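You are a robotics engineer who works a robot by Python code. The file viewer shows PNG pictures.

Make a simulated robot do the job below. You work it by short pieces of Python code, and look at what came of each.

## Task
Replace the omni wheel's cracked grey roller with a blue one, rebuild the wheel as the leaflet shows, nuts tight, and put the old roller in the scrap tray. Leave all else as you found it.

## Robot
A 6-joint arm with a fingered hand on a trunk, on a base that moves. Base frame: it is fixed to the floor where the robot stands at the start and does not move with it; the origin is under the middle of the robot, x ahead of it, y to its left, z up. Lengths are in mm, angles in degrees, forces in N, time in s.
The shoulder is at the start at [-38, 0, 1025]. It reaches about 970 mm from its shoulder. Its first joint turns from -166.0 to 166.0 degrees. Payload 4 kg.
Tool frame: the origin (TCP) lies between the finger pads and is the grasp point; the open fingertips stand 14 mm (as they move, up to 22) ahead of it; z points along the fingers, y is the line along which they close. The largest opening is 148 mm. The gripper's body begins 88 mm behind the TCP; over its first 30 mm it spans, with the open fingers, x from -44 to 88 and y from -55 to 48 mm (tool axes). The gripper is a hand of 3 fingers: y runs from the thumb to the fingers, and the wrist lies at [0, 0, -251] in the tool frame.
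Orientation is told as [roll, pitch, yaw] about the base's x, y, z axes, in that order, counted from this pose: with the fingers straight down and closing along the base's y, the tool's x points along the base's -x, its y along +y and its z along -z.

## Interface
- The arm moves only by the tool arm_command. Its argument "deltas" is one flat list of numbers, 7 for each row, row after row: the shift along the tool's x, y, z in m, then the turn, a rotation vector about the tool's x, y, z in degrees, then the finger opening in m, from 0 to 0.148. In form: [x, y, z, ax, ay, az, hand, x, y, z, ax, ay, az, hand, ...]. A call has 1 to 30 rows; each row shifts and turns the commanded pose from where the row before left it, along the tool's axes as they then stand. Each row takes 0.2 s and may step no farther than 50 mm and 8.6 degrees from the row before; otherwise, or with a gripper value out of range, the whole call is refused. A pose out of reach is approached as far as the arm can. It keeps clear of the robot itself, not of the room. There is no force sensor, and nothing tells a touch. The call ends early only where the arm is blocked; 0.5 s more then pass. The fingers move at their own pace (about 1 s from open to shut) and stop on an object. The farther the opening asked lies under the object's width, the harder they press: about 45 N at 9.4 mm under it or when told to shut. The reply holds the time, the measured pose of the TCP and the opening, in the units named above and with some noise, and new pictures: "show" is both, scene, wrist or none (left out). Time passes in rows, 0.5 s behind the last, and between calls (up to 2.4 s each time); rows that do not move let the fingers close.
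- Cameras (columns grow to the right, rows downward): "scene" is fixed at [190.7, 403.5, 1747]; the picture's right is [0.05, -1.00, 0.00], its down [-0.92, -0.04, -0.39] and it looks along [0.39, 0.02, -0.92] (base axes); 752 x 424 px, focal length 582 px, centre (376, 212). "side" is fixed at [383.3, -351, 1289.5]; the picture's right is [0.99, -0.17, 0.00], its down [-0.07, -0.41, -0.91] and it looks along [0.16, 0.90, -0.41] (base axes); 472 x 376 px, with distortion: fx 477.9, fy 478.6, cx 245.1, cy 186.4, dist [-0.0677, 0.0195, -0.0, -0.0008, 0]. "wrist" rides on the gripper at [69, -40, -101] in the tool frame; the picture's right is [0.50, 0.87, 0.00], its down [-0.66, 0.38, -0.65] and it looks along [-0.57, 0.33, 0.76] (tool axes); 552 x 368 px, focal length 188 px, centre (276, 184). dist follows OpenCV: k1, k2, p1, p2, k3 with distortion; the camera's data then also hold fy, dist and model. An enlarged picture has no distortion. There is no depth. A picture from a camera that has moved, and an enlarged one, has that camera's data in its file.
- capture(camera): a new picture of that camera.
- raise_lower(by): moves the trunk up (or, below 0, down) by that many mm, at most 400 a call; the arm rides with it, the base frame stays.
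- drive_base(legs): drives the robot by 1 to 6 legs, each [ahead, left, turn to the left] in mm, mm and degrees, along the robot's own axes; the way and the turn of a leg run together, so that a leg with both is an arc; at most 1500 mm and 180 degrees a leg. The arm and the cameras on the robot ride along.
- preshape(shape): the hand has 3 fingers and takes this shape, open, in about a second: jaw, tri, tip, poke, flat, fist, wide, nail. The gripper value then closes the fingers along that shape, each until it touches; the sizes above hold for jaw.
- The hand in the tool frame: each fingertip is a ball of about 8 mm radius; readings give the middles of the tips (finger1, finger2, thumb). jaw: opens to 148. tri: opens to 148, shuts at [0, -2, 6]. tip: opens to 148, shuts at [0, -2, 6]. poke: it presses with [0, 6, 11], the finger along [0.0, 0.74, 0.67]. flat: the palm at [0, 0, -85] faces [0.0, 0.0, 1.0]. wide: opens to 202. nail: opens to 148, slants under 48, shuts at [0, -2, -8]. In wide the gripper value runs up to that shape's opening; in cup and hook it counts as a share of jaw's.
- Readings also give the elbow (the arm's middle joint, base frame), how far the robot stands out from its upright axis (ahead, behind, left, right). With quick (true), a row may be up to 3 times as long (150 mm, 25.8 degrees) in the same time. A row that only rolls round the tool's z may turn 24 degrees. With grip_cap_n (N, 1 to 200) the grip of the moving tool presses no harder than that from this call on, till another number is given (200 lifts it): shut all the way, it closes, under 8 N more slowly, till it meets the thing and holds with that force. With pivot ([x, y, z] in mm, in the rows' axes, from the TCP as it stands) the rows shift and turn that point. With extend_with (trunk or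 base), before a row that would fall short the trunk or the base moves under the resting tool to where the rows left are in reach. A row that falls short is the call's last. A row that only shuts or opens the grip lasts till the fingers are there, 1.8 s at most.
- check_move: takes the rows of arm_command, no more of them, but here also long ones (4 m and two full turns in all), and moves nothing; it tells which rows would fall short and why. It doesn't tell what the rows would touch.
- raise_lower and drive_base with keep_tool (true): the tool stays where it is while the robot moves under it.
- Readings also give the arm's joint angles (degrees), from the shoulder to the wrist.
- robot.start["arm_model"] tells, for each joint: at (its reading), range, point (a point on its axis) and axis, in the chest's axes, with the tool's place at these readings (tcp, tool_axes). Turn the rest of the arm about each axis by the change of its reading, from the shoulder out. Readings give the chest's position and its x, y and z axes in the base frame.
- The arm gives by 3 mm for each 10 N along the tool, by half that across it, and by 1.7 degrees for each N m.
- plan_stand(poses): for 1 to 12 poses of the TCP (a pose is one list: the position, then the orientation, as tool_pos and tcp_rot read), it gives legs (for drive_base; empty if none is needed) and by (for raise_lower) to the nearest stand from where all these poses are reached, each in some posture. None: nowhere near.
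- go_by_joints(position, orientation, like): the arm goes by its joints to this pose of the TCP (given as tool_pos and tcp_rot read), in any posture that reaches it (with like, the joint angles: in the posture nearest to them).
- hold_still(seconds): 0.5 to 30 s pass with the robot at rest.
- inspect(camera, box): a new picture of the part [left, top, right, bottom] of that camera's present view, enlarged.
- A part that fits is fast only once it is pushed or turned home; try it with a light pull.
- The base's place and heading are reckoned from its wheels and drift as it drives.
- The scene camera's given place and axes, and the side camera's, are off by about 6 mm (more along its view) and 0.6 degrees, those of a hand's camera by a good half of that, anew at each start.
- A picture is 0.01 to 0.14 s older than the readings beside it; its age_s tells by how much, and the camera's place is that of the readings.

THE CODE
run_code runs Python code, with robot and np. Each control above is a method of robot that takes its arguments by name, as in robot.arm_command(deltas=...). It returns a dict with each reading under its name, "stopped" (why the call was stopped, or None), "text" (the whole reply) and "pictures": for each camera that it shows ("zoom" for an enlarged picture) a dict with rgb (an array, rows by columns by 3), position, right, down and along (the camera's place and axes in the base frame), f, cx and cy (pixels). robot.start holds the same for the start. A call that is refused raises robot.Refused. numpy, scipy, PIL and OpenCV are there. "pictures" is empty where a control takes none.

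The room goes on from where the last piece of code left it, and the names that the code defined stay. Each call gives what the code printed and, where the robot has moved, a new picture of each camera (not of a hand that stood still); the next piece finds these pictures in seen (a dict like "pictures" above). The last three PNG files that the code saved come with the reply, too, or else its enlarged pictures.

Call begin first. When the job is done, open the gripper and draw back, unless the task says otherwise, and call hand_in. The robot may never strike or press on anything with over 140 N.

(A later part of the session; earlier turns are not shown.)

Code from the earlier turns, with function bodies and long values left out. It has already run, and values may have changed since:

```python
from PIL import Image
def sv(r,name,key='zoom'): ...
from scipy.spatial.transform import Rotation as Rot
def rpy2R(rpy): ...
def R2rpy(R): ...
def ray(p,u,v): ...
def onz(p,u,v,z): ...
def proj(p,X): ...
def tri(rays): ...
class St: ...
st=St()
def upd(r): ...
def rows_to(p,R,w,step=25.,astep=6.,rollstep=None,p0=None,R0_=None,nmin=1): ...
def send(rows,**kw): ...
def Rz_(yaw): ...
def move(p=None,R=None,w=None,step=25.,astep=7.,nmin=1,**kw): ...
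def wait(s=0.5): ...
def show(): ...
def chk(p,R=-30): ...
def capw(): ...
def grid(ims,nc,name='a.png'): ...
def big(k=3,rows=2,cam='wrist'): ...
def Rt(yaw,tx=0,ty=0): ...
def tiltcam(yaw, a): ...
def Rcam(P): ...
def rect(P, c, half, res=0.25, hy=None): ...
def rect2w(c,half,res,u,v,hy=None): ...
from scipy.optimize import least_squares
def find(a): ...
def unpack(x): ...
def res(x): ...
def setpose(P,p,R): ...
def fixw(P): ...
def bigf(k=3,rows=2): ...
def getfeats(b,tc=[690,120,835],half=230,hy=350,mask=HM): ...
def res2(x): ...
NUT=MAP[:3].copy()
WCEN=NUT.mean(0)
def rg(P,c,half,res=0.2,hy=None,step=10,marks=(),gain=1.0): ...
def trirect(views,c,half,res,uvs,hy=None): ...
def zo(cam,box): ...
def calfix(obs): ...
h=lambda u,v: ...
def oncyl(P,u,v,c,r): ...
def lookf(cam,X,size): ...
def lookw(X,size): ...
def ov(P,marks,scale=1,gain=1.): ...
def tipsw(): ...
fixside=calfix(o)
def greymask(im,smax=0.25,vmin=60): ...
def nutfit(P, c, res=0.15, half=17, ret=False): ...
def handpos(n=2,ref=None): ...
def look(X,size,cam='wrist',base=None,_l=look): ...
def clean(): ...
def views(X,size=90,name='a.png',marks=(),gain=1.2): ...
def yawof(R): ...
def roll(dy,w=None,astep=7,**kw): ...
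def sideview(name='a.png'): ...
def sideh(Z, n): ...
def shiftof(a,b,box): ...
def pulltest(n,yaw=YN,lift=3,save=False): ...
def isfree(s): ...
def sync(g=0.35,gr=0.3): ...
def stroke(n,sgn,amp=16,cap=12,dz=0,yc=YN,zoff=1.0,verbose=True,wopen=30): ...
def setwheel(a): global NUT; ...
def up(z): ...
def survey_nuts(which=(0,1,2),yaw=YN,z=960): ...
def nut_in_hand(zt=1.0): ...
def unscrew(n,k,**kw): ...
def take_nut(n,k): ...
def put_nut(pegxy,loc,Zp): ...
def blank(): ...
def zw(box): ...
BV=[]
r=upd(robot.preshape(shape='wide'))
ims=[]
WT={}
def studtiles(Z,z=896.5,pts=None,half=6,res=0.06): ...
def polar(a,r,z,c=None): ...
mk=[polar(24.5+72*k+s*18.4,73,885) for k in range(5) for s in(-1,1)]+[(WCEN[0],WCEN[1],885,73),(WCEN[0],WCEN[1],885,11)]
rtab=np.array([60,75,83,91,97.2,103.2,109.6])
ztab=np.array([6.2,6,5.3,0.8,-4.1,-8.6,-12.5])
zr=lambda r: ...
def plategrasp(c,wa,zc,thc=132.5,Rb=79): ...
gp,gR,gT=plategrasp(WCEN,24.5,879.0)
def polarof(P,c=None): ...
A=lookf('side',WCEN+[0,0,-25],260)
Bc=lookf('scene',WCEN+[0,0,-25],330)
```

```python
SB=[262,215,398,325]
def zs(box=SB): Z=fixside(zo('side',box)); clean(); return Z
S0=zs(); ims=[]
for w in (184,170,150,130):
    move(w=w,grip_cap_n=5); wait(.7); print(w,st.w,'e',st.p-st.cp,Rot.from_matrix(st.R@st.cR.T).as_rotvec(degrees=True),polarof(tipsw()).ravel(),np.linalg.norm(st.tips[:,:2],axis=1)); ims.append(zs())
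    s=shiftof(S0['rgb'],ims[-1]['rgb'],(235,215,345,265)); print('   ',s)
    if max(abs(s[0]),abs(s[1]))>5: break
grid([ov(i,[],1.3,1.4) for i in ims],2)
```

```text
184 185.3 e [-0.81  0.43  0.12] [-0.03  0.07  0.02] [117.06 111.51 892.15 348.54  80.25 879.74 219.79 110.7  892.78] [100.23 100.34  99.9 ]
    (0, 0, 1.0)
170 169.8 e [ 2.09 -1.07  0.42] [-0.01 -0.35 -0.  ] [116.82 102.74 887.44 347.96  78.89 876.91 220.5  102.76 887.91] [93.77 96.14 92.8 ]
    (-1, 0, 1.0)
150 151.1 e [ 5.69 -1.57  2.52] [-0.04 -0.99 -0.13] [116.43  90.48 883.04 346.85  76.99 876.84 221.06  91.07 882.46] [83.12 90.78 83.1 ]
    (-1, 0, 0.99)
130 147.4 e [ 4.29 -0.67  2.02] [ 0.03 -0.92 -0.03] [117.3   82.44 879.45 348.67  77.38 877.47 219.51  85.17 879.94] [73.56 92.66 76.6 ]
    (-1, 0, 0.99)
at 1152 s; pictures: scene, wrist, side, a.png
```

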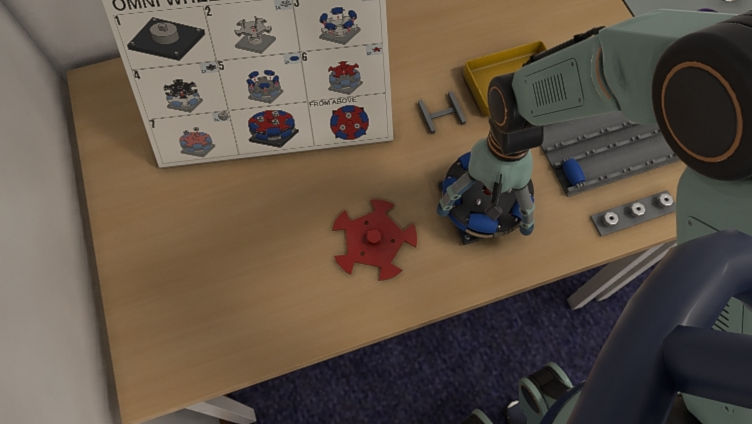

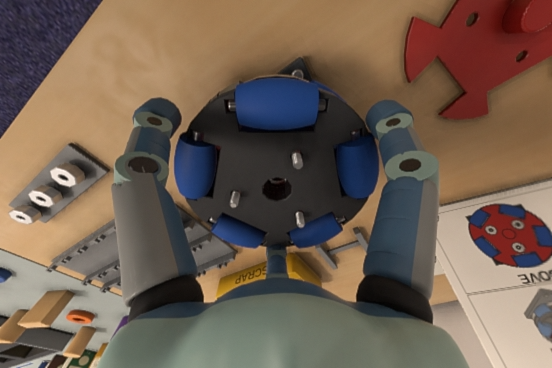

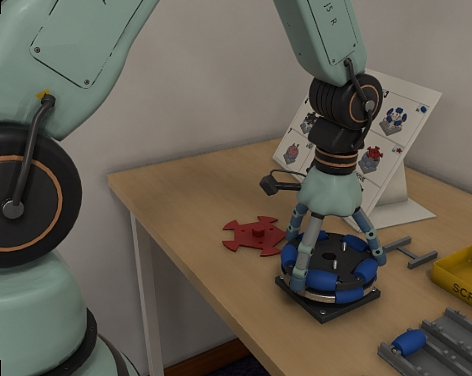

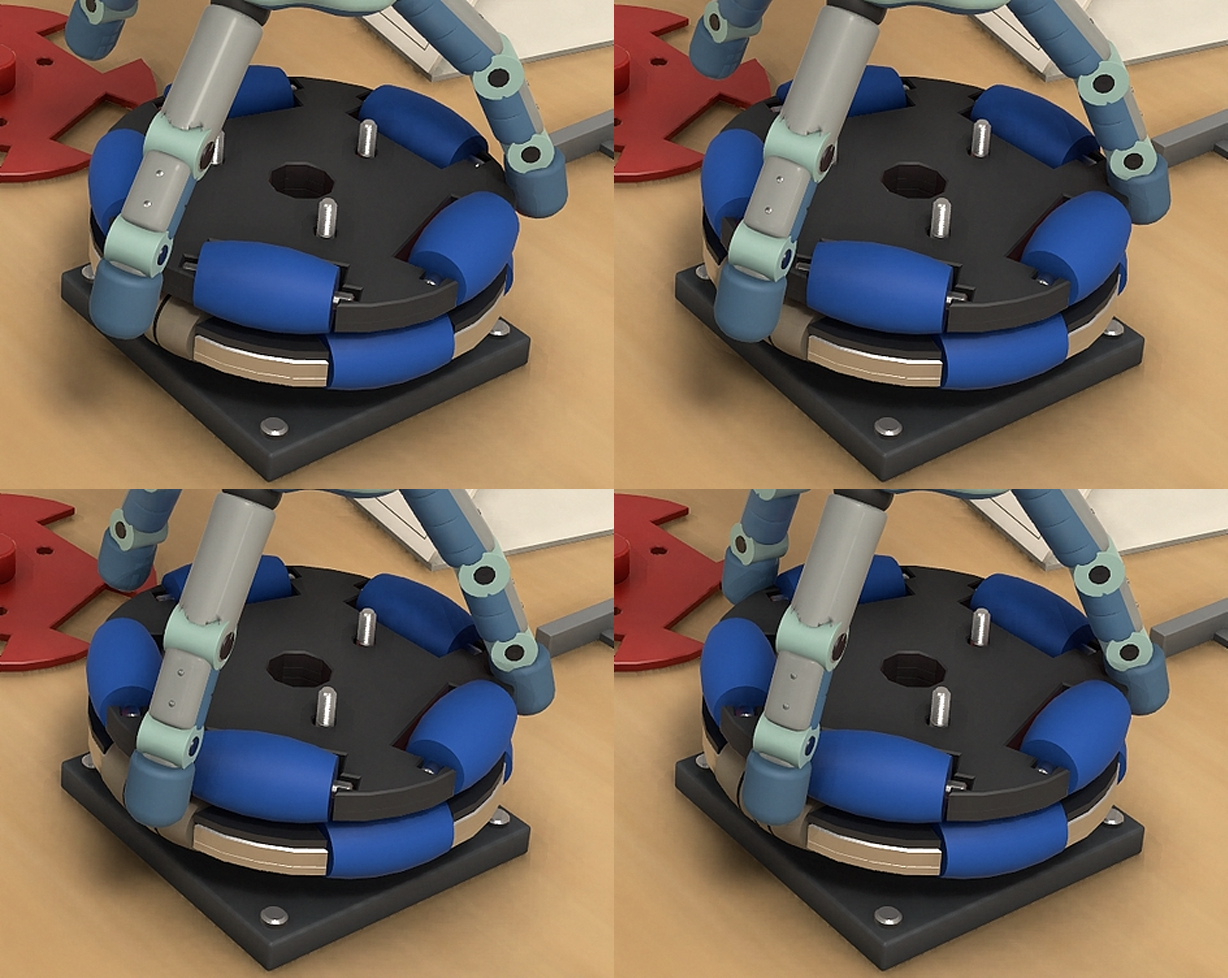

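```python
def rep(tag=''):
    print(tag,'w',st.w,'e',st.p-st.cp,Rot.from_matrix(st.R@st.cR.T).as_rotvec(degrees=True),'tips',polarof(tipsw(),st.pc).ravel(),np.linalg.norm(st.tips[:,:2],axis=1))
st.pc=WCEN; ims=[]
for w,cap in ((115,5),(100,5),(0,5),(0,10)):
    move(w=w,grip_cap_n=cap); wait(1); rep((w,cap)); ims.append(zs())
    s=shiftof(S0['rgb'],ims[-1]['rgb'],(235,215,345,265)); print('   ',s)
    if max(abs(s[0]),abs(s[1]))>5: break
grid([ov(i,[],1.3,1.4) for i in ims],2)
```

```text
(115, 5) w 146.8 e [ 4.19 -0.67  2.02] [ 0.03 -0.92 -0.03] tips [118.64  82.11 877.93 348.65  77.29 877.47 219.47  85.25 879.94] [72.84 92.66 76.6 ]
    (-1, 0, 0.99)
(100, 5) w 146.8 e [ 4.19 -0.67  2.02] [ 0.03 -0.92 -0.03] tips [118.17  81.96 877.59 348.65  77.29 877.47 219.47  85.25 879.94] [72.78 92.66 76.6 ]
    (-1, 0, 0.99)
(0, 5) w 146.5 e [ 4.19 -0.67  2.02] [-0.2  -0.72 -0.01] tips [118.21  81.95 877.4  348.65  77.27 877.23 219.49  85.26 880.34] [72.78 92.66 76.6 ]
    (-1, 0, 0.99)
(0, 10) w 145.5 e [5.09 0.43 2.02] [ 0.02 -0.77 -0.02] tips [117.43  79.59 878.41 349.27  76.22 876.17 218.41  78.95 878.52] [69.88 91.02 71.5 ]
    (-1, 0, 0.99)
at 1174 s; pictures: scene, wrist, side, a.png
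```

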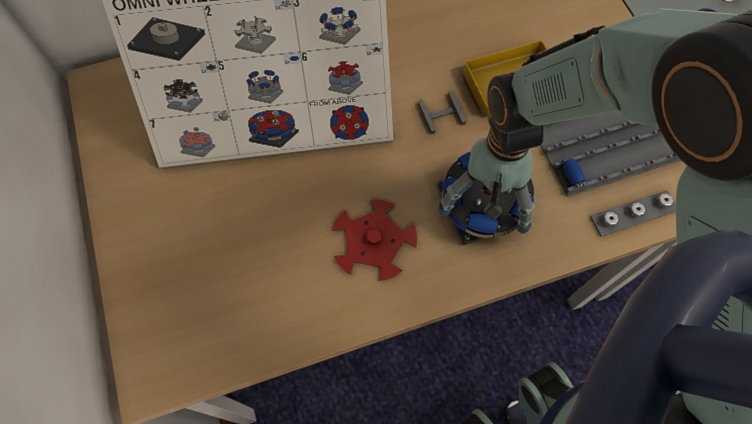

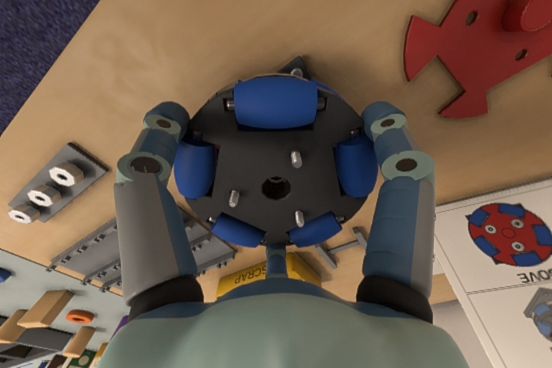

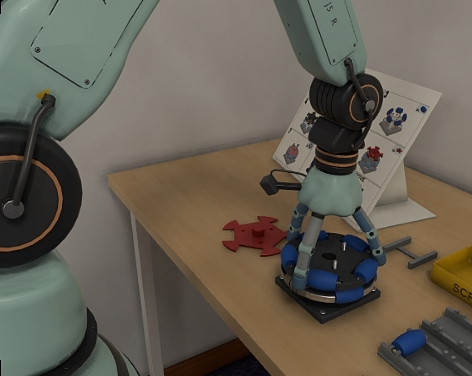

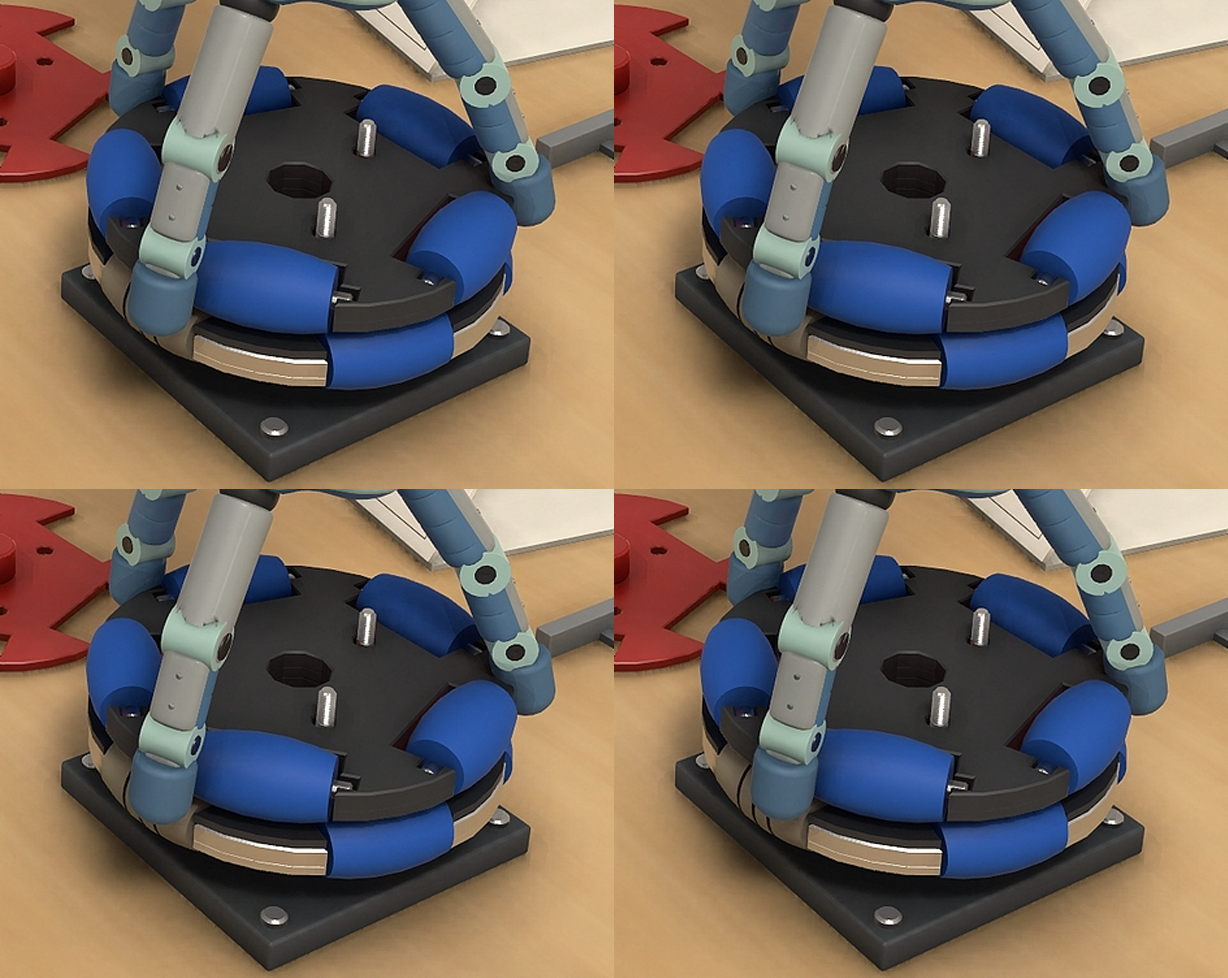

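```python
move(w=0,grip_cap_n=25); wait(1); rep('cap25')
for i in range(3):
    move(st.p.copy(),st.cR); wait(1); rep('relax'); print('   hand offset',polarof(st.p[None]))
S1=zs(); print(shiftof(S0['rgb'],S1['rgb'],(235,215,345,265)))
Zw=lookw(WCEN+[0,0,-25],260); grid([ov(S1,[],1.5,1.4),ov(Zw,[],1.5,1.4)],2)
```

```text
cap25 w 144.7 e [5.19 0.53 2.32] [ 0.03 -0.92 -0.03] tips [117.93  79.48 877.6  348.35  74.81 876.29 218.29  78.24 877.77] [69.57 89.56 70.9 ]
relax w 144.4 e [ 1.2 -0.7  1.3] [-0.07 -0.57 -0.11] tips [118.19  78.14 878.2  348.07  76.12 877.59 218.82  78.07 879.59] [69.22 89.57 71.1 ]
   hand offset [[163.64  13.11 885.9 ]]
relax w 145.4 e [ 1.3 -0.  -0.3] [-0.08 -0.28  0.01] tips [116.17  78.33 878.53 349.16  76.59 877.12 219.52  77.07 879.54] [70.23 88.77 71.1 ]
   hand offset [[161.87  11.87 885.6 ]]
relax w 144.7 e [-1.4 -0.4  0. ] [-0.09 -0.14 -0.09] tips [117.15  78.59 878.57 348.55  75.27 876.91 219.    78.44 879.67] [70.23 88.77 71.1 ]
   hand offset [[165.44  13.1  885.6 ]]
(3, -2, 0.97)
at 1181 s; pictures: scene, wrist, side, a.png
```

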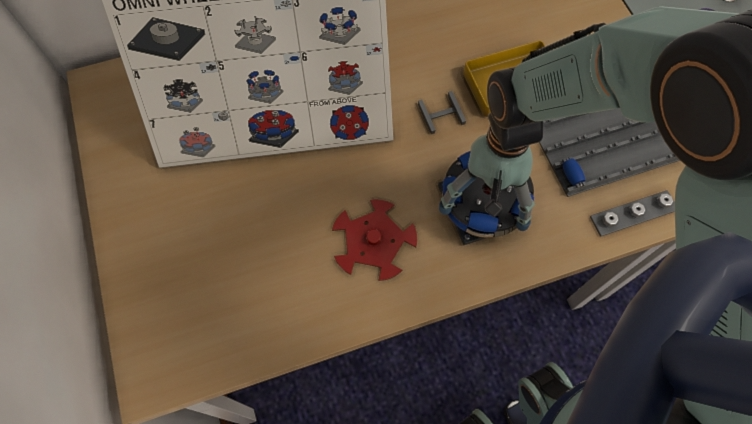

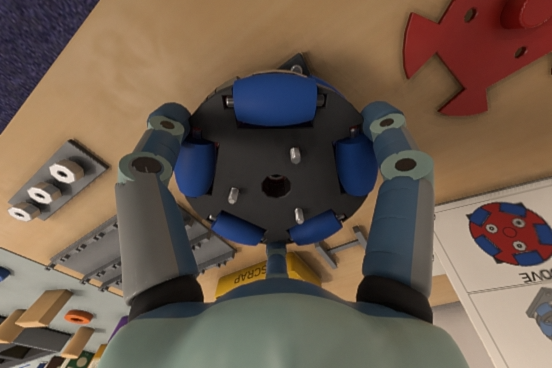

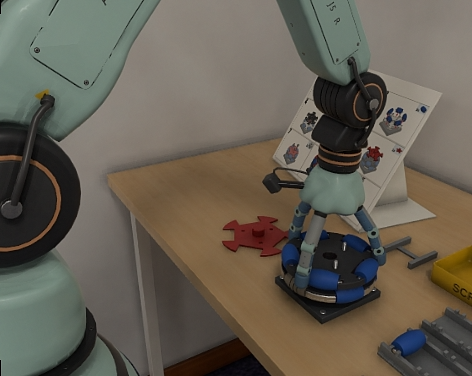

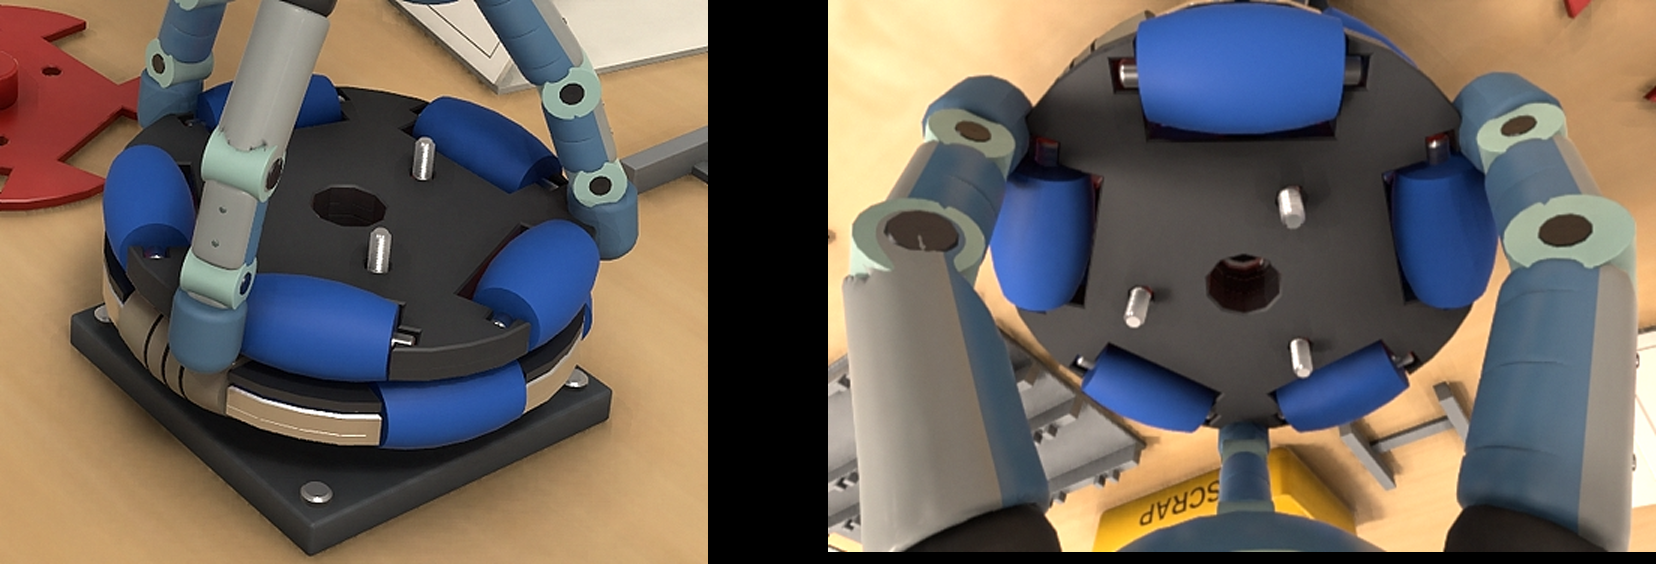

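```python
move(st.cp+[0,0,-1.5]); move(w=202); wait(.7); rep('open'); sync(.4)
def plate_close(c,wa,zc,extra=4.0):
    gp,gR,gT=plategrasp(c,wa,zc+0.3); az=np.radians(wa-36); u=np.array([np.cos(az),np.sin(az),0])
    move(gp-u*extra+[0,0,-1],gR,step=4); wait(.5); sync(.3); move(gp-u*extra+[0,0,-1],gR); rep('at')
    for w,cap in ((180,5),(160,5),(0,6),(0,12),(0,28)):
        move(w=w,grip_cap_n=cap); wait(.7); rep((w,cap))
plate_close(WCEN,24.5,879.0)
e=st.p-st.cp; move(st.cp+[e[0],e[1],0.6*e[2]]); wait(1); rep('relax'); print('   hand offset',polarof(st.p[None]))
S1=zs(); print(shiftof(S0['rgb'],S1['rgb'],(235,215,345,265)))
Zw=lookw(WCEN+[0,0,-25],260); grid([ov(S1,[],1.5,1.4),ov(Zw,[],1.5,1.4)],2)
```

```text
open w 201.8 e [ 0.3 -1.3 -0.6] [-0.03  0.07  0.02] tips [113.   116.24 899.21 348.8   98.35 885.78 223.78 114.18 901.24] [110.68 108.98 109.  ]
[ 98.29  67.26   4.77 -19.35 882.58] 1.509082585804697e-06
at w 201.8 e [-0.49  0.04 -0.18] [-0.11  0.19  0.  ] tips [117.88 123.65 897.11 348.7   85.74 883.68 218.96 121.97 899.14] [110.68 108.98 109.  ]
(180, 5) w 180.0 e [ 1.31 -1.26  0.92] [-0.1  -0.09 -0.01] tips [118.95 107.91 890.14 347.28  76.97 879.36 219.28 110.31 891.13] [96.29 98.71 97.4 ]
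(160, 5) w 171.6 e [2.41 0.24 0.82] [-0.15 -0.31 -0.02] tips [118.94  99.59 884.36 348.25  77.06 878.09 217.77 100.11 885.25] [86.81 98.15 88.5 ]
(0, 6) w 163.7 e [2.61 0.24 1.12] [-0.15 -0.45 -0.03] tips [119.    97.08 882.7  348.27  77.27 878.63 218.19  99.04 885.12] [84.32 98.15 87.7 ]
(0, 12) w 147.8 e [6.11 1.14 1.52] [ 0.01 -0.72 -0.05] tips [118.97  81.12 876.94 349.89  76.01 877.45 216.54  83.58 878.62] [68.67 93.75 74.8 ]
(0, 28) w 144.6 e [6.31 1.54 1.82] [ 0.01 -0.72 -0.05] tips [119.47  79.59 877.61 349.68  74.38 877.37 215.57  78.15 877.95] [66.75 92.05 69.6 ]
relax w 144.2 e [ 1.7  -0.7   1.33] [-0.19 -0.81 -0.04] tips [120.29  77.89 878.05 348.22  75.58 877.31 217.21  79.42 878.34] [66.15 91.54 71.9 ]
   hand offset [[159.74  15.86 884.  ]]
(4, -1, 0.94)
at 1204 s; pictures: scene, wrist, side, a.png
```

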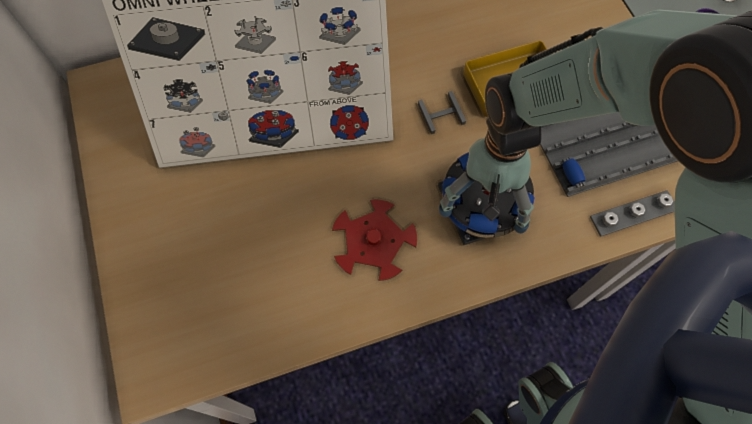

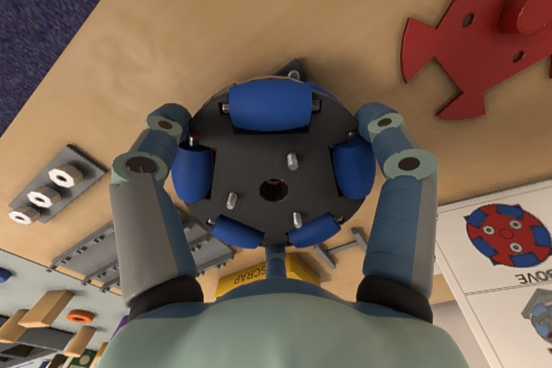

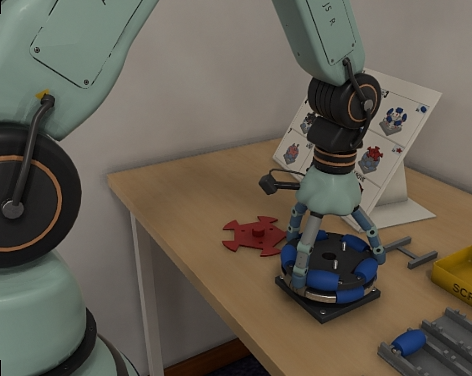

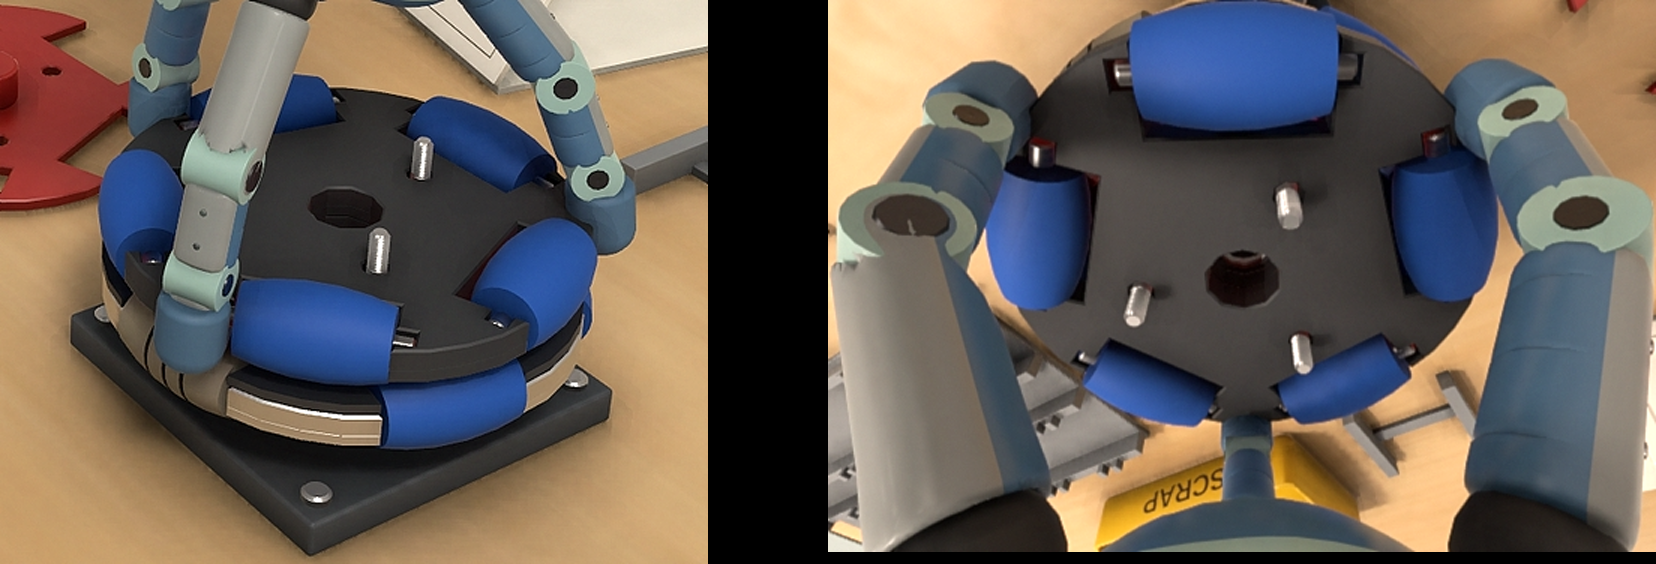

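```python
BLK=[156,50,396,260]
def lower_state(S):
    return shiftof(S0['rgb'],S['rgb'],(150,262,250,298)),shiftof(S0['rgb'],S['rgb'],(258,270,345,300))
move(st.cp+[1.2,-0.5,0.5]); wait(.5); rep('relax'); Bk0=zw(BLK); blk_pick=(st.cp.copy(),st.cR.copy(),st.p.copy(),st.R.copy())
ims=[]
for i in range(4):
    move(st.cp+[0,0,2],step=1); wait(.5); rep(i); S=zs(); ims.append(S); s=lower_state(S); Bk=zw(BLK)
    print('   lower',s,'upper',shiftof(S0['rgb'],S['rgb'],(255,215,345,250)),'in hand',shiftof(Bk0['rgb'],Bk['rgb'],(190,55,350,150)))
    if s[0][1]<-4: break
grid([ov(i,[],1.3,1.4) for i in ims],2)
```

```text
relax w 144.4 e [ 0.8  -0.4   0.73] [-0.13 -0.73 -0.14] tips [118.98  77.7  877.18 348.01  75.9  877.07 217.36  79.33 878.24] [66.5  91.54 71.9 ]
0 w 144.5 e [-0.2   0.2  -0.17] [-0.07 -0.52  0.07] tips [119.59  78.77 878.43 350.28  75.13 878.39 216.42  77.75 880.4 ] [66.5  91.77 69.9 ]
   lower ((1, -1, 1.0), (2, -1, 1.0)) upper (5, -1, 0.7) in hand (1, 0, 1.0)
1 w 144.5 e [ 0.7   0.2  -0.07] [-0.23 -0.24  0.09] tips [119.02  77.6  880.53 349.31  74.87 880.01 216.83  77.04 882.87] [65.79 90.72 69.9 ]
   lower ((2, 0, 0.99), (2, -1, 1.0)) upper (5, -4, 0.69) in hand (1, 0, 1.0)
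2 w 144.5 e [ 1.2   0.4  -1.47] [-0.18  0.11  0.  ] tips [118.58  77.55 881.33 349.42  75.28 880.04 216.85  76.56 883.72] [65.79 90.72 69.9 ]
   lower ((2, 0, 0.98), (2, -1, 1.0)) upper (5, -7, 0.65) in hand (0, 0, 1.0)
3 w 144.5 e [ 1.8   2.2  -1.47] [-0.18  0.11  0.  ] tips [117.57  78.85 883.33 350.85  75.56 882.04 216.02  75.01 885.72] [65.79 90.72 69.9 ]
   lower ((2, 0, 0.99), (2, -1, 1.0)) upper (6, -10, 0.61) in hand (1, 0, 1.0)
at 1210 s; pictures: scene, wrist, side, a.png
```

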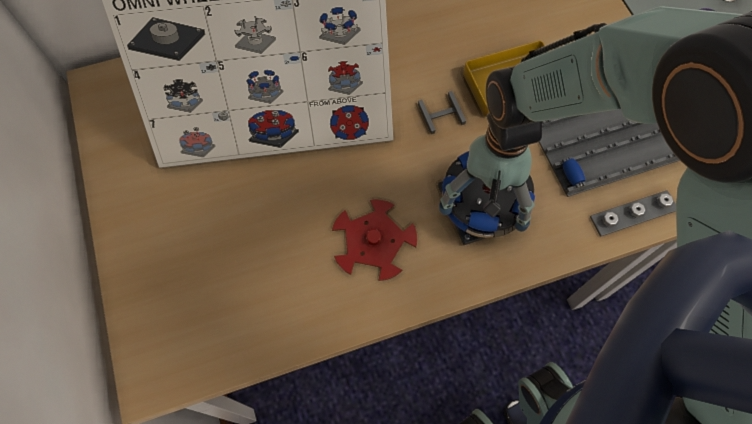

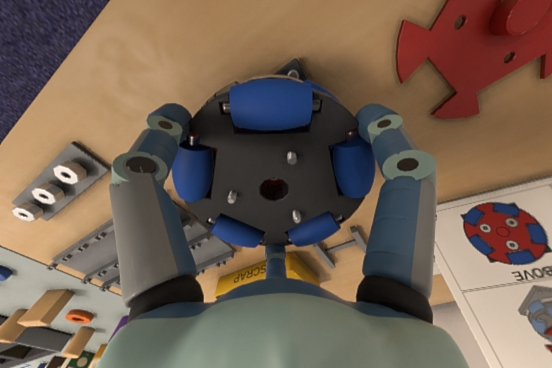

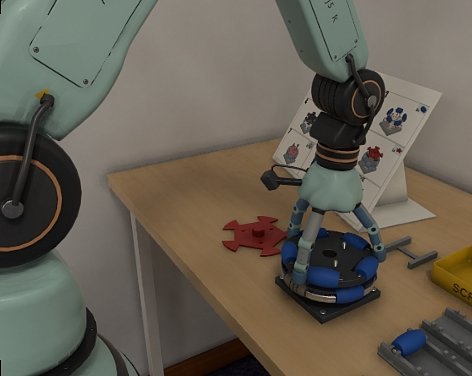

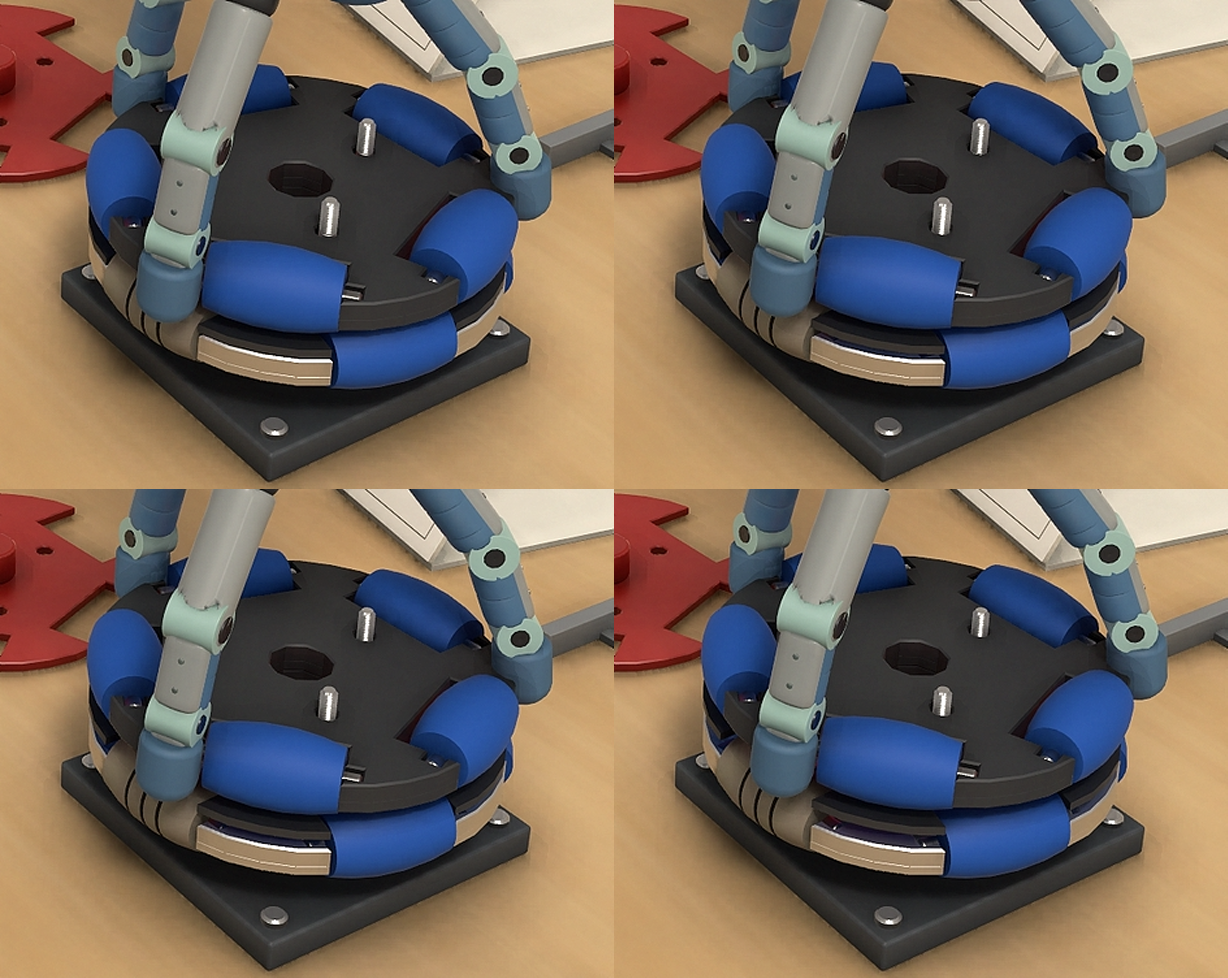

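```python
ims=[]
for i in range(9):
    move(st.cp+[0,0,4],step=1.4); S=zs(); s=lower_state(S); Bk=zw(BLK)
    print(i,'z',st.cp[2].round(1),'e',st.p-st.cp,'lower',s,'in hand',shiftof(Bk0['rgb'],Bk['rgb'],(190,55,350,150)),np.linalg.norm(st.tips[:,:2],axis=1))
    if i in (2,5,8): ims.append(S)
    if s[0][1]<-4 and s[0][2]>.8: break
blk_clear=(st.cp.copy(),st.cR.copy(),st.p.copy(),st.R.copy()); Bk1=Bk
grid([ov(i,[],1.3,1.4) for i in ims]+[ov(Bk,[],1.1,1.4)],2)
```

```text
0 z 895.2 e [ 1.7   0.9  -0.57] lower ((3, 0, 0.98), (2, -1, 1.0)) in hand (1, 0, 0.99) [65.79 90.72 69.9 ]
1 z 899.2 e [ 0.8   0.5  -1.87] lower ((3, 0, 0.94), (2, -1, 1.0)) in hand (1, 1, 0.99) [67.71 90.72 69.9 ]
2 z 903.2 e [ 1.2   1.4  -2.37] lower ((3, 0, 0.91), (2, -1, 1.0)) in hand (0, 1, 0.99) [67.71 91.84 69.9 ]
3 z 907.2 e [ 0.1   1.5  -1.47] lower ((3, 0, 0.9), (2, -1, 1.0)) in hand (0, 1, 0.99) [67.71 91.84 69.9 ]
4 z 911.2 e [-1.3  -0.2  -0.87] lower ((3, 0, 0.9), (2, -1, 1.0)) in hand (0, 1, 0.99) [67.71 91.84 69.9 ]
5 z 915.2 e [ 0.6   0.9  -1.07] lower ((3, 0, 0.89), (2, -1, 1.0)) in hand (1, 1, 0.99) [67.71 91.84 69.9 ]
6 z 919.2 e [-0.9   0.8  -1.27] lower ((3, 0, 0.89), (2, -1, 1.0)) in hand (1, 2, 0.99) [65.83 91.84 69.9 ]
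7 z 923.2 e [-1.1   0.6  -0.97] lower ((3, 0, 0.89), (2, -1, 1.0)) in hand (1, 2, 0.99) [65.83 91.84 69.9 ]
8 z 927.2 e [-1.    1.1  -0.47] lower ((3, 0, 0.88), (2, -1, 1.0)) in hand (1, 2, 0.99) [65.83 91.84 69.9 ]
at 1220 s; pictures: scene, wrist, side, a.png
```

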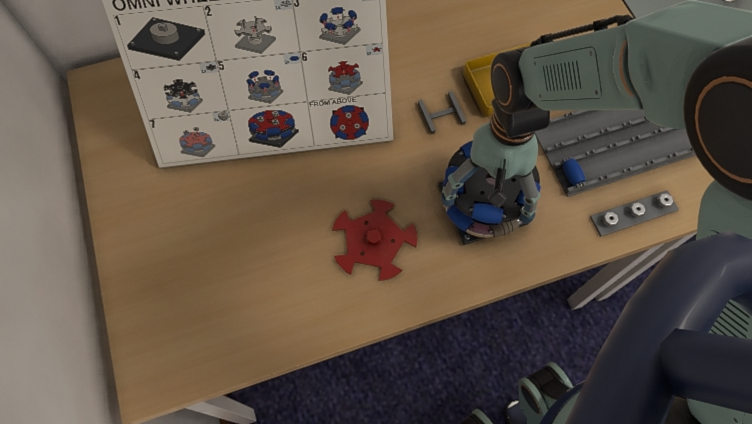

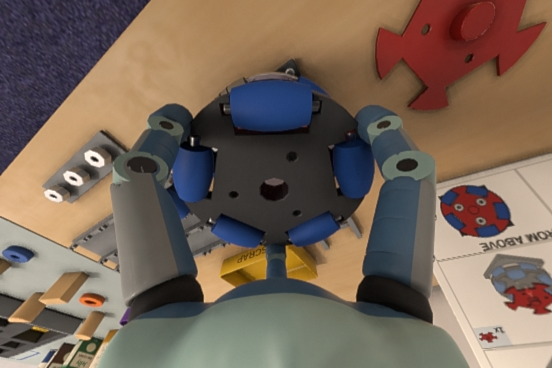

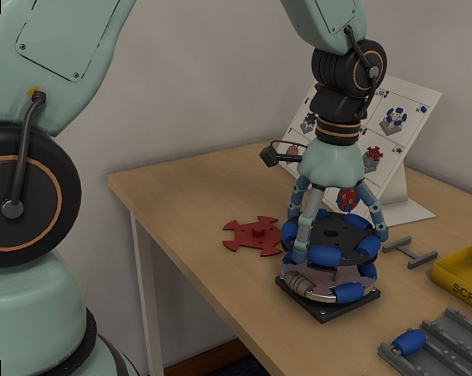

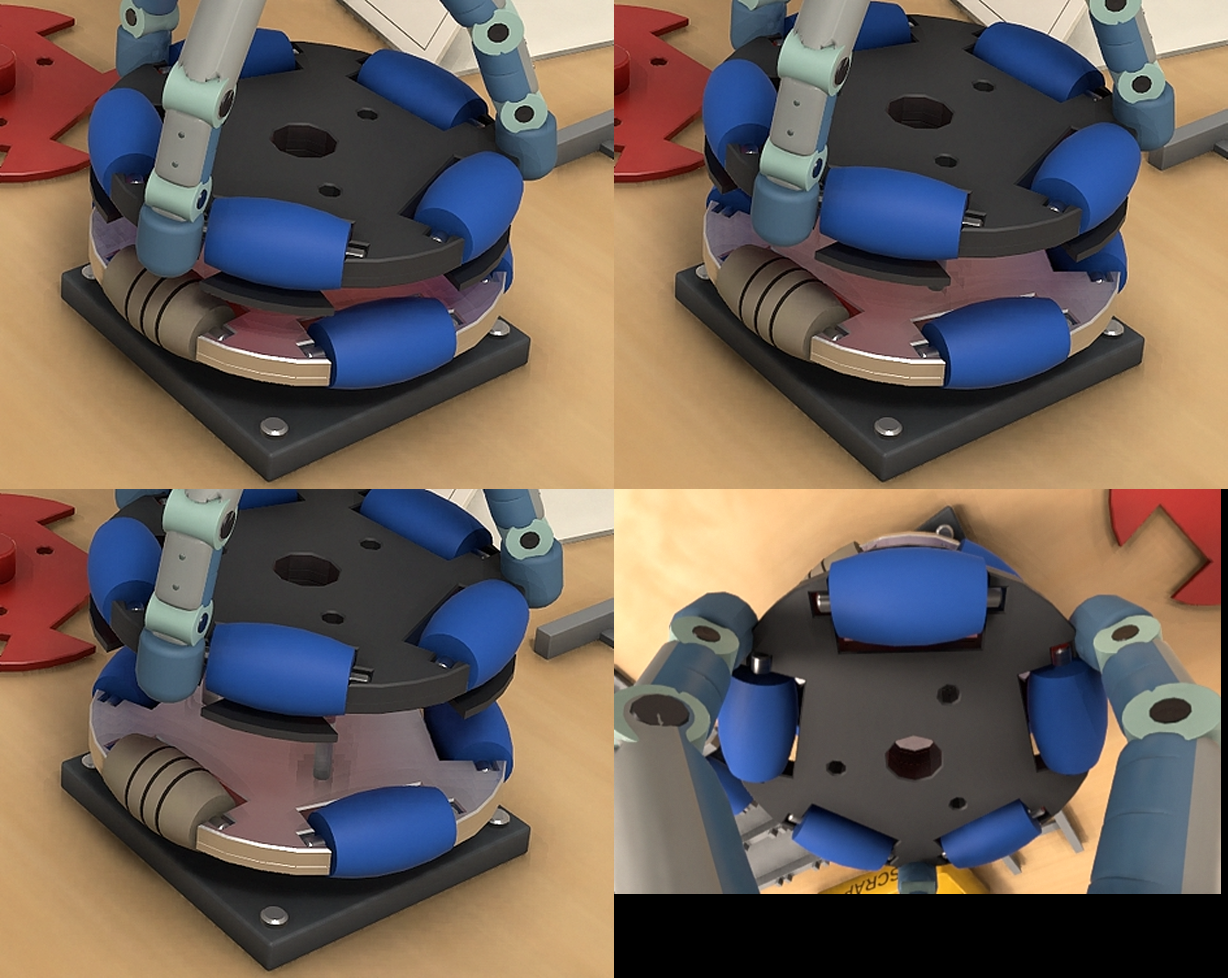

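```python
BLKP=np.array([505.,590]); off=blk_pick[0][:2]-WCEN[:2]; print(off, chk([*(BLKP+off),838],st.cR))
move(st.cp+[0,0,15],step=4)
move([*(WCEN[:2]+off+[-15,25]),st.cp[2]],step=5); move([*(BLKP+off),st.cp[2]],step=10); wait(.5)
Bk=zw(BLK); print(shiftof(Bk0['rgb'],Bk['rgb'],(190,55,350,150)),np.linalg.norm(st.tips[:,:2],axis=1))
move([*(BLKP+off),856],step=7); wait(.5); st.pc=np.array([*BLKP,0]); rep('hover')
A=lookf('side',[*BLKP,845],230); Bc=lookf('scene',[*BLKP,845],330); grid([ov(A,[],1.6,1.4),ov(Bc,[],1.2,1.3)],2)
```

```text
[-15.38   5.69] every row is in reach
(1, 3, 0.85) [65.83 92.44 69.9 ]
hover w 145.4 e [-0.22  1.41 -0.9 ] [-0.1   0.05 -0.01] tips [117.87  78.85 849.26 351.03  75.54 847.96 215.61  77.11 851.  ] [65.83 92.44 69.9 ]
at 1235 s; pictures: scene, wrist, side, a.png
```

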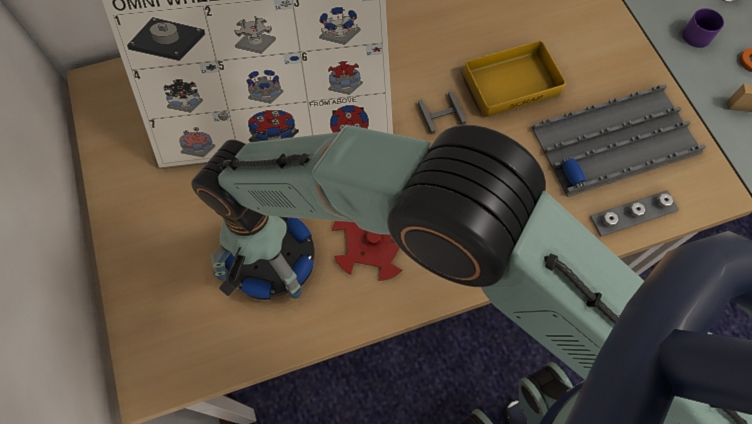

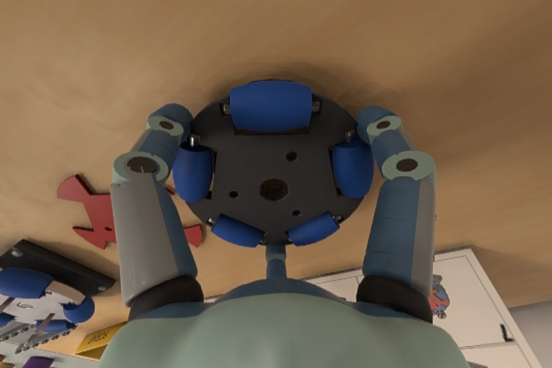

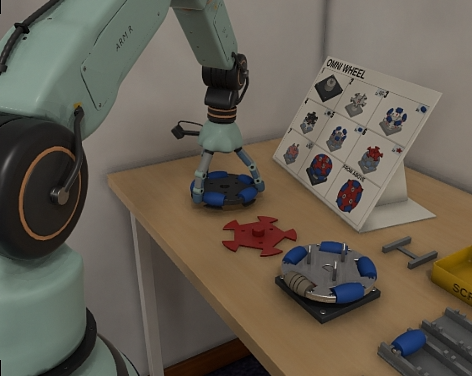

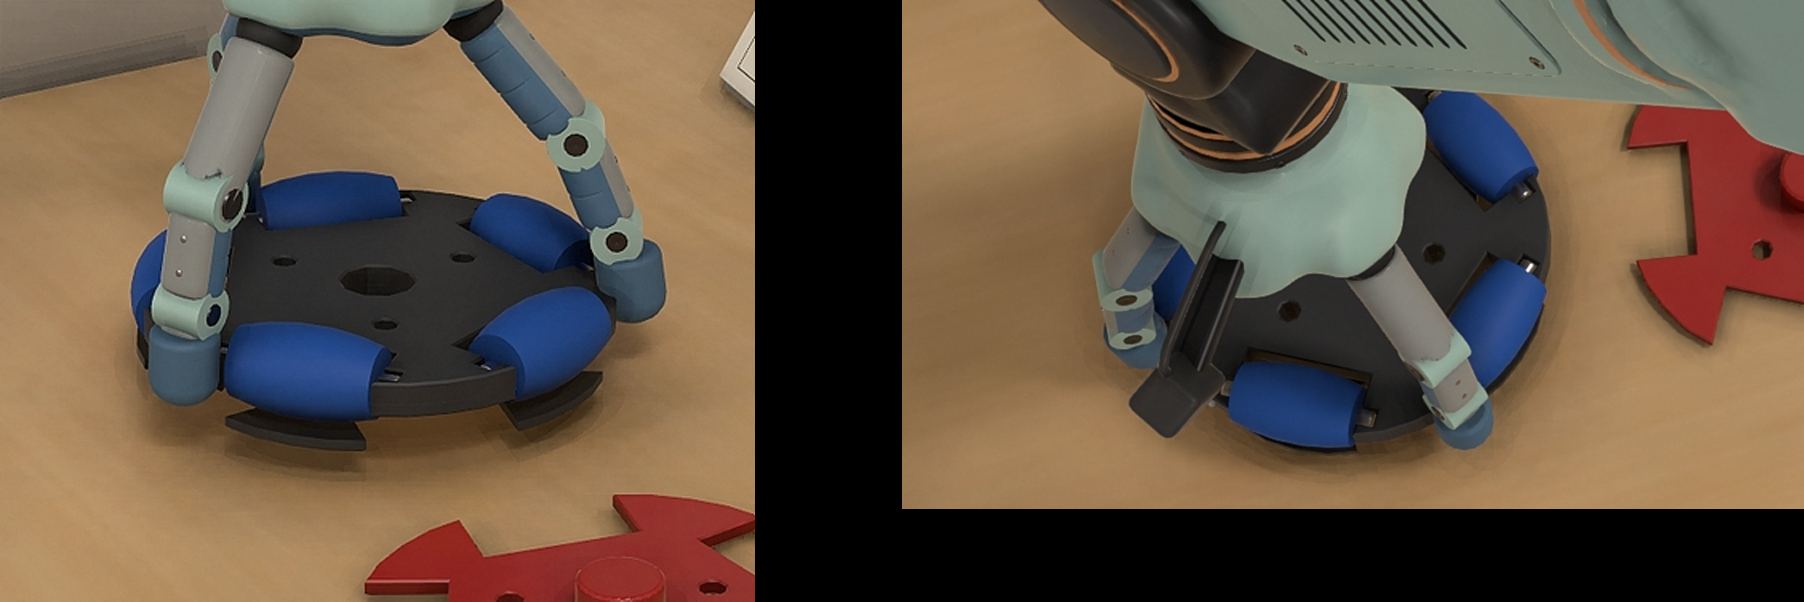

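```python
SB2=[180,160,280,230]
P0_=zs(SB2); prev=P0_
for z in (848,845,843,841.5,840,838.5):
    move([*(BLKP+off),z],step=1.5); wait(.5); P_=zs(SB2); Bk=zw(BLK)
    print(z,'e',st.p-st.cp,Rot.from_matrix(st.R@st.cR.T).as_rotvec(degrees=True),'plate',shiftof(prev['rgb'],P_['rgb'],(120,180,250,235)),shiftof(prev['rgb'],P_['rgb'],(270,150,350,215)),'in hand',shiftof(Bk0['rgb'],Bk['rgb'],(190,55,350,150))); prev=P_
grid([ov(P0_,[],1.5,1.4),ov(P_,[],1.5,1.4)],2)
```

```text
848 e [-1.52  2.51 -0.9 ] [-0.1   0.05 -0.01] plate (-1, 15, 1.0) (-1, 15, 1.0) in hand (0, 2, 0.94)
845 e [-1.22  2.11 -0.5 ] [ 0.06 -0.37  0.17] plate (0, 5, 1.0) (0, 3, 1.0) in hand (0, 2, 0.93)
843 e [-0.52  1.11  0.9 ] [ 0.08 -0.65  0.15] plate (1, 2, 1.0) (1, 1, 1.0) in hand (0, 2, 0.93)
841.5 e [-0.92  2.21  0.2 ] [ 0.15 -0.72  0.15] plate (0, 1, 1.0) (0, 0, 1.0) in hand (1, 2, 0.93)
840 e [-1.62  2.61  2.5 ] [ 0.24 -0.92  0.13] plate (0, 0, 1.0) (0, 0, 1.0) in hand (1, 2, 0.94)
838.5 e [-1.42  2.71  3.8 ] [ 0.1  -0.93  0.14] plate (0, 0, 1.0) (0, 0, 1.0) in hand (0, 2, 0.94)
at 1244 s; pictures: scene, wrist, side, a.png
```

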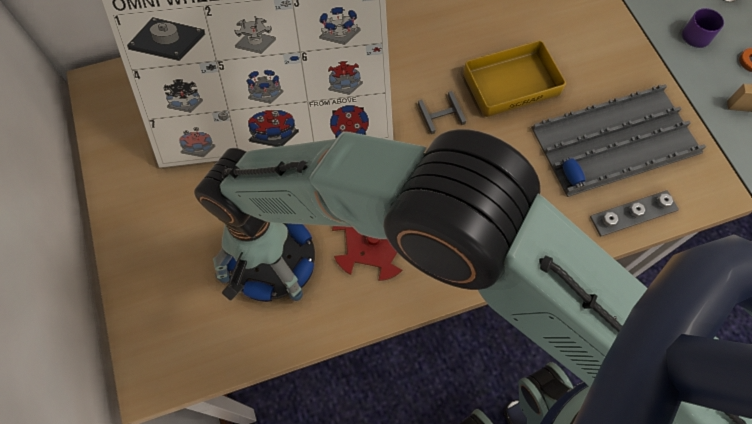

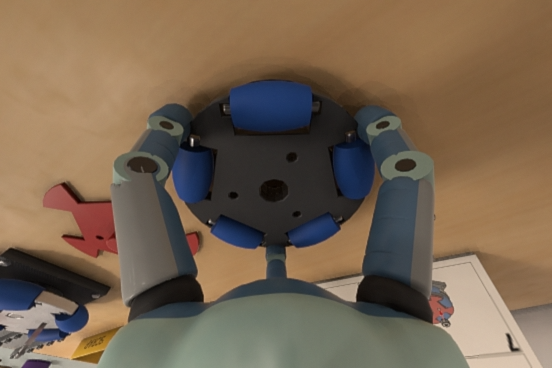

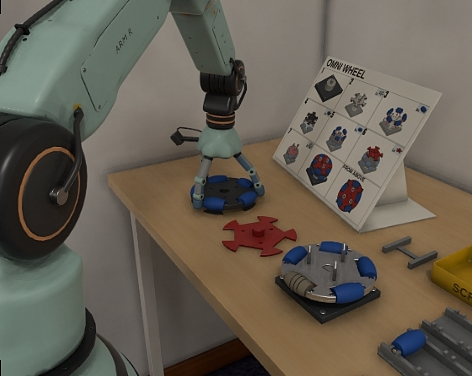

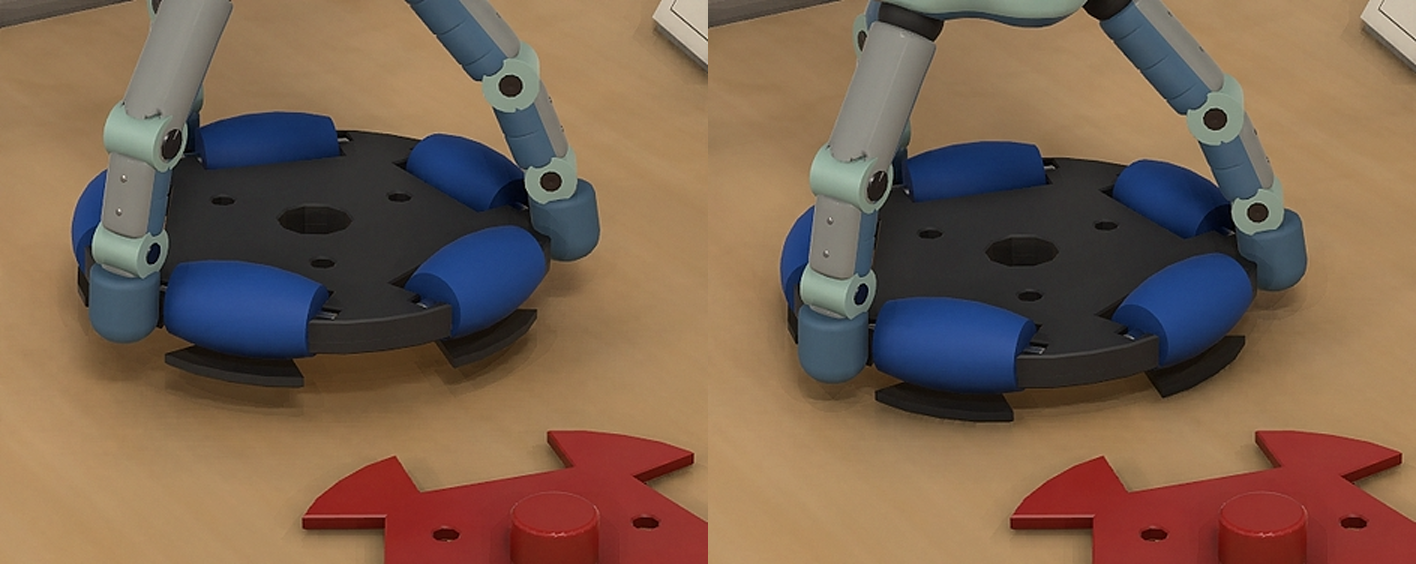

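```python
Rrel=Rot.from_rotvec([0.15,-0.8,0],degrees=True).as_matrix()@st.cR
move([*(BLKP+off+[-1,1.5]),842.0],Rrel); wait(.5); rep('rest'); P1=zs(SB2); blk_put=(st.cp.copy(),st.cR.copy())
move(w=160); wait(.5); rep(160); move(w=202); wait(.7); rep('open'); sync(.5); P2=zs(SB2)
print(shiftof(P1['rgb'],P2['rgb'],(120,200,250,255)))
def blackviews(c,z,name='b.png'):
    Z=lookw([c[0],c[1],z],200); Image.fromarray(rg(Z,[c[0],c[1],z],80,0.2,gain=2.0,marks=[(c[0],c[1],z,11.3)]+[(*polar(24.5+120*k,32.08,z,c),4) for k in range(3)])).save(name); return Z
Zb=blackviews(BLKP,842.5); grid([ov(P1,[],1.5,1.4),ov(P2,[],1.5,1.4)],2)
```

```text
rest w 145.5 e [0.78 1.51 1.  ] [ 0.03 -0.34  0.13] tips [117.24  79.4  834.78 351.13  75.54 838.02 215.36  75.88 837.52] [64.91 92.63 69.9 ]
160 w 159.1 e [ 0.48  2.01 -2.8 ] [-0.19 -0.28  0.04] tips [115.21 102.05 839.15 353.59  70.18 830.54 217.66  93.16 838.88] [87.52 87.7  87.8 ]
open w 201.9 e [ 0.18  2.11 -3.1 ] [-0.05 -0.13  0.14] tips [114.19 123.63 855.26 352.52  93.   843.63 219.87 113.37 856.79] [109.61 109.92 108.8 ]
(-26, 0, 0.98)
at 1249 s; pictures: scene, wrist, side, b.png, a.png
```

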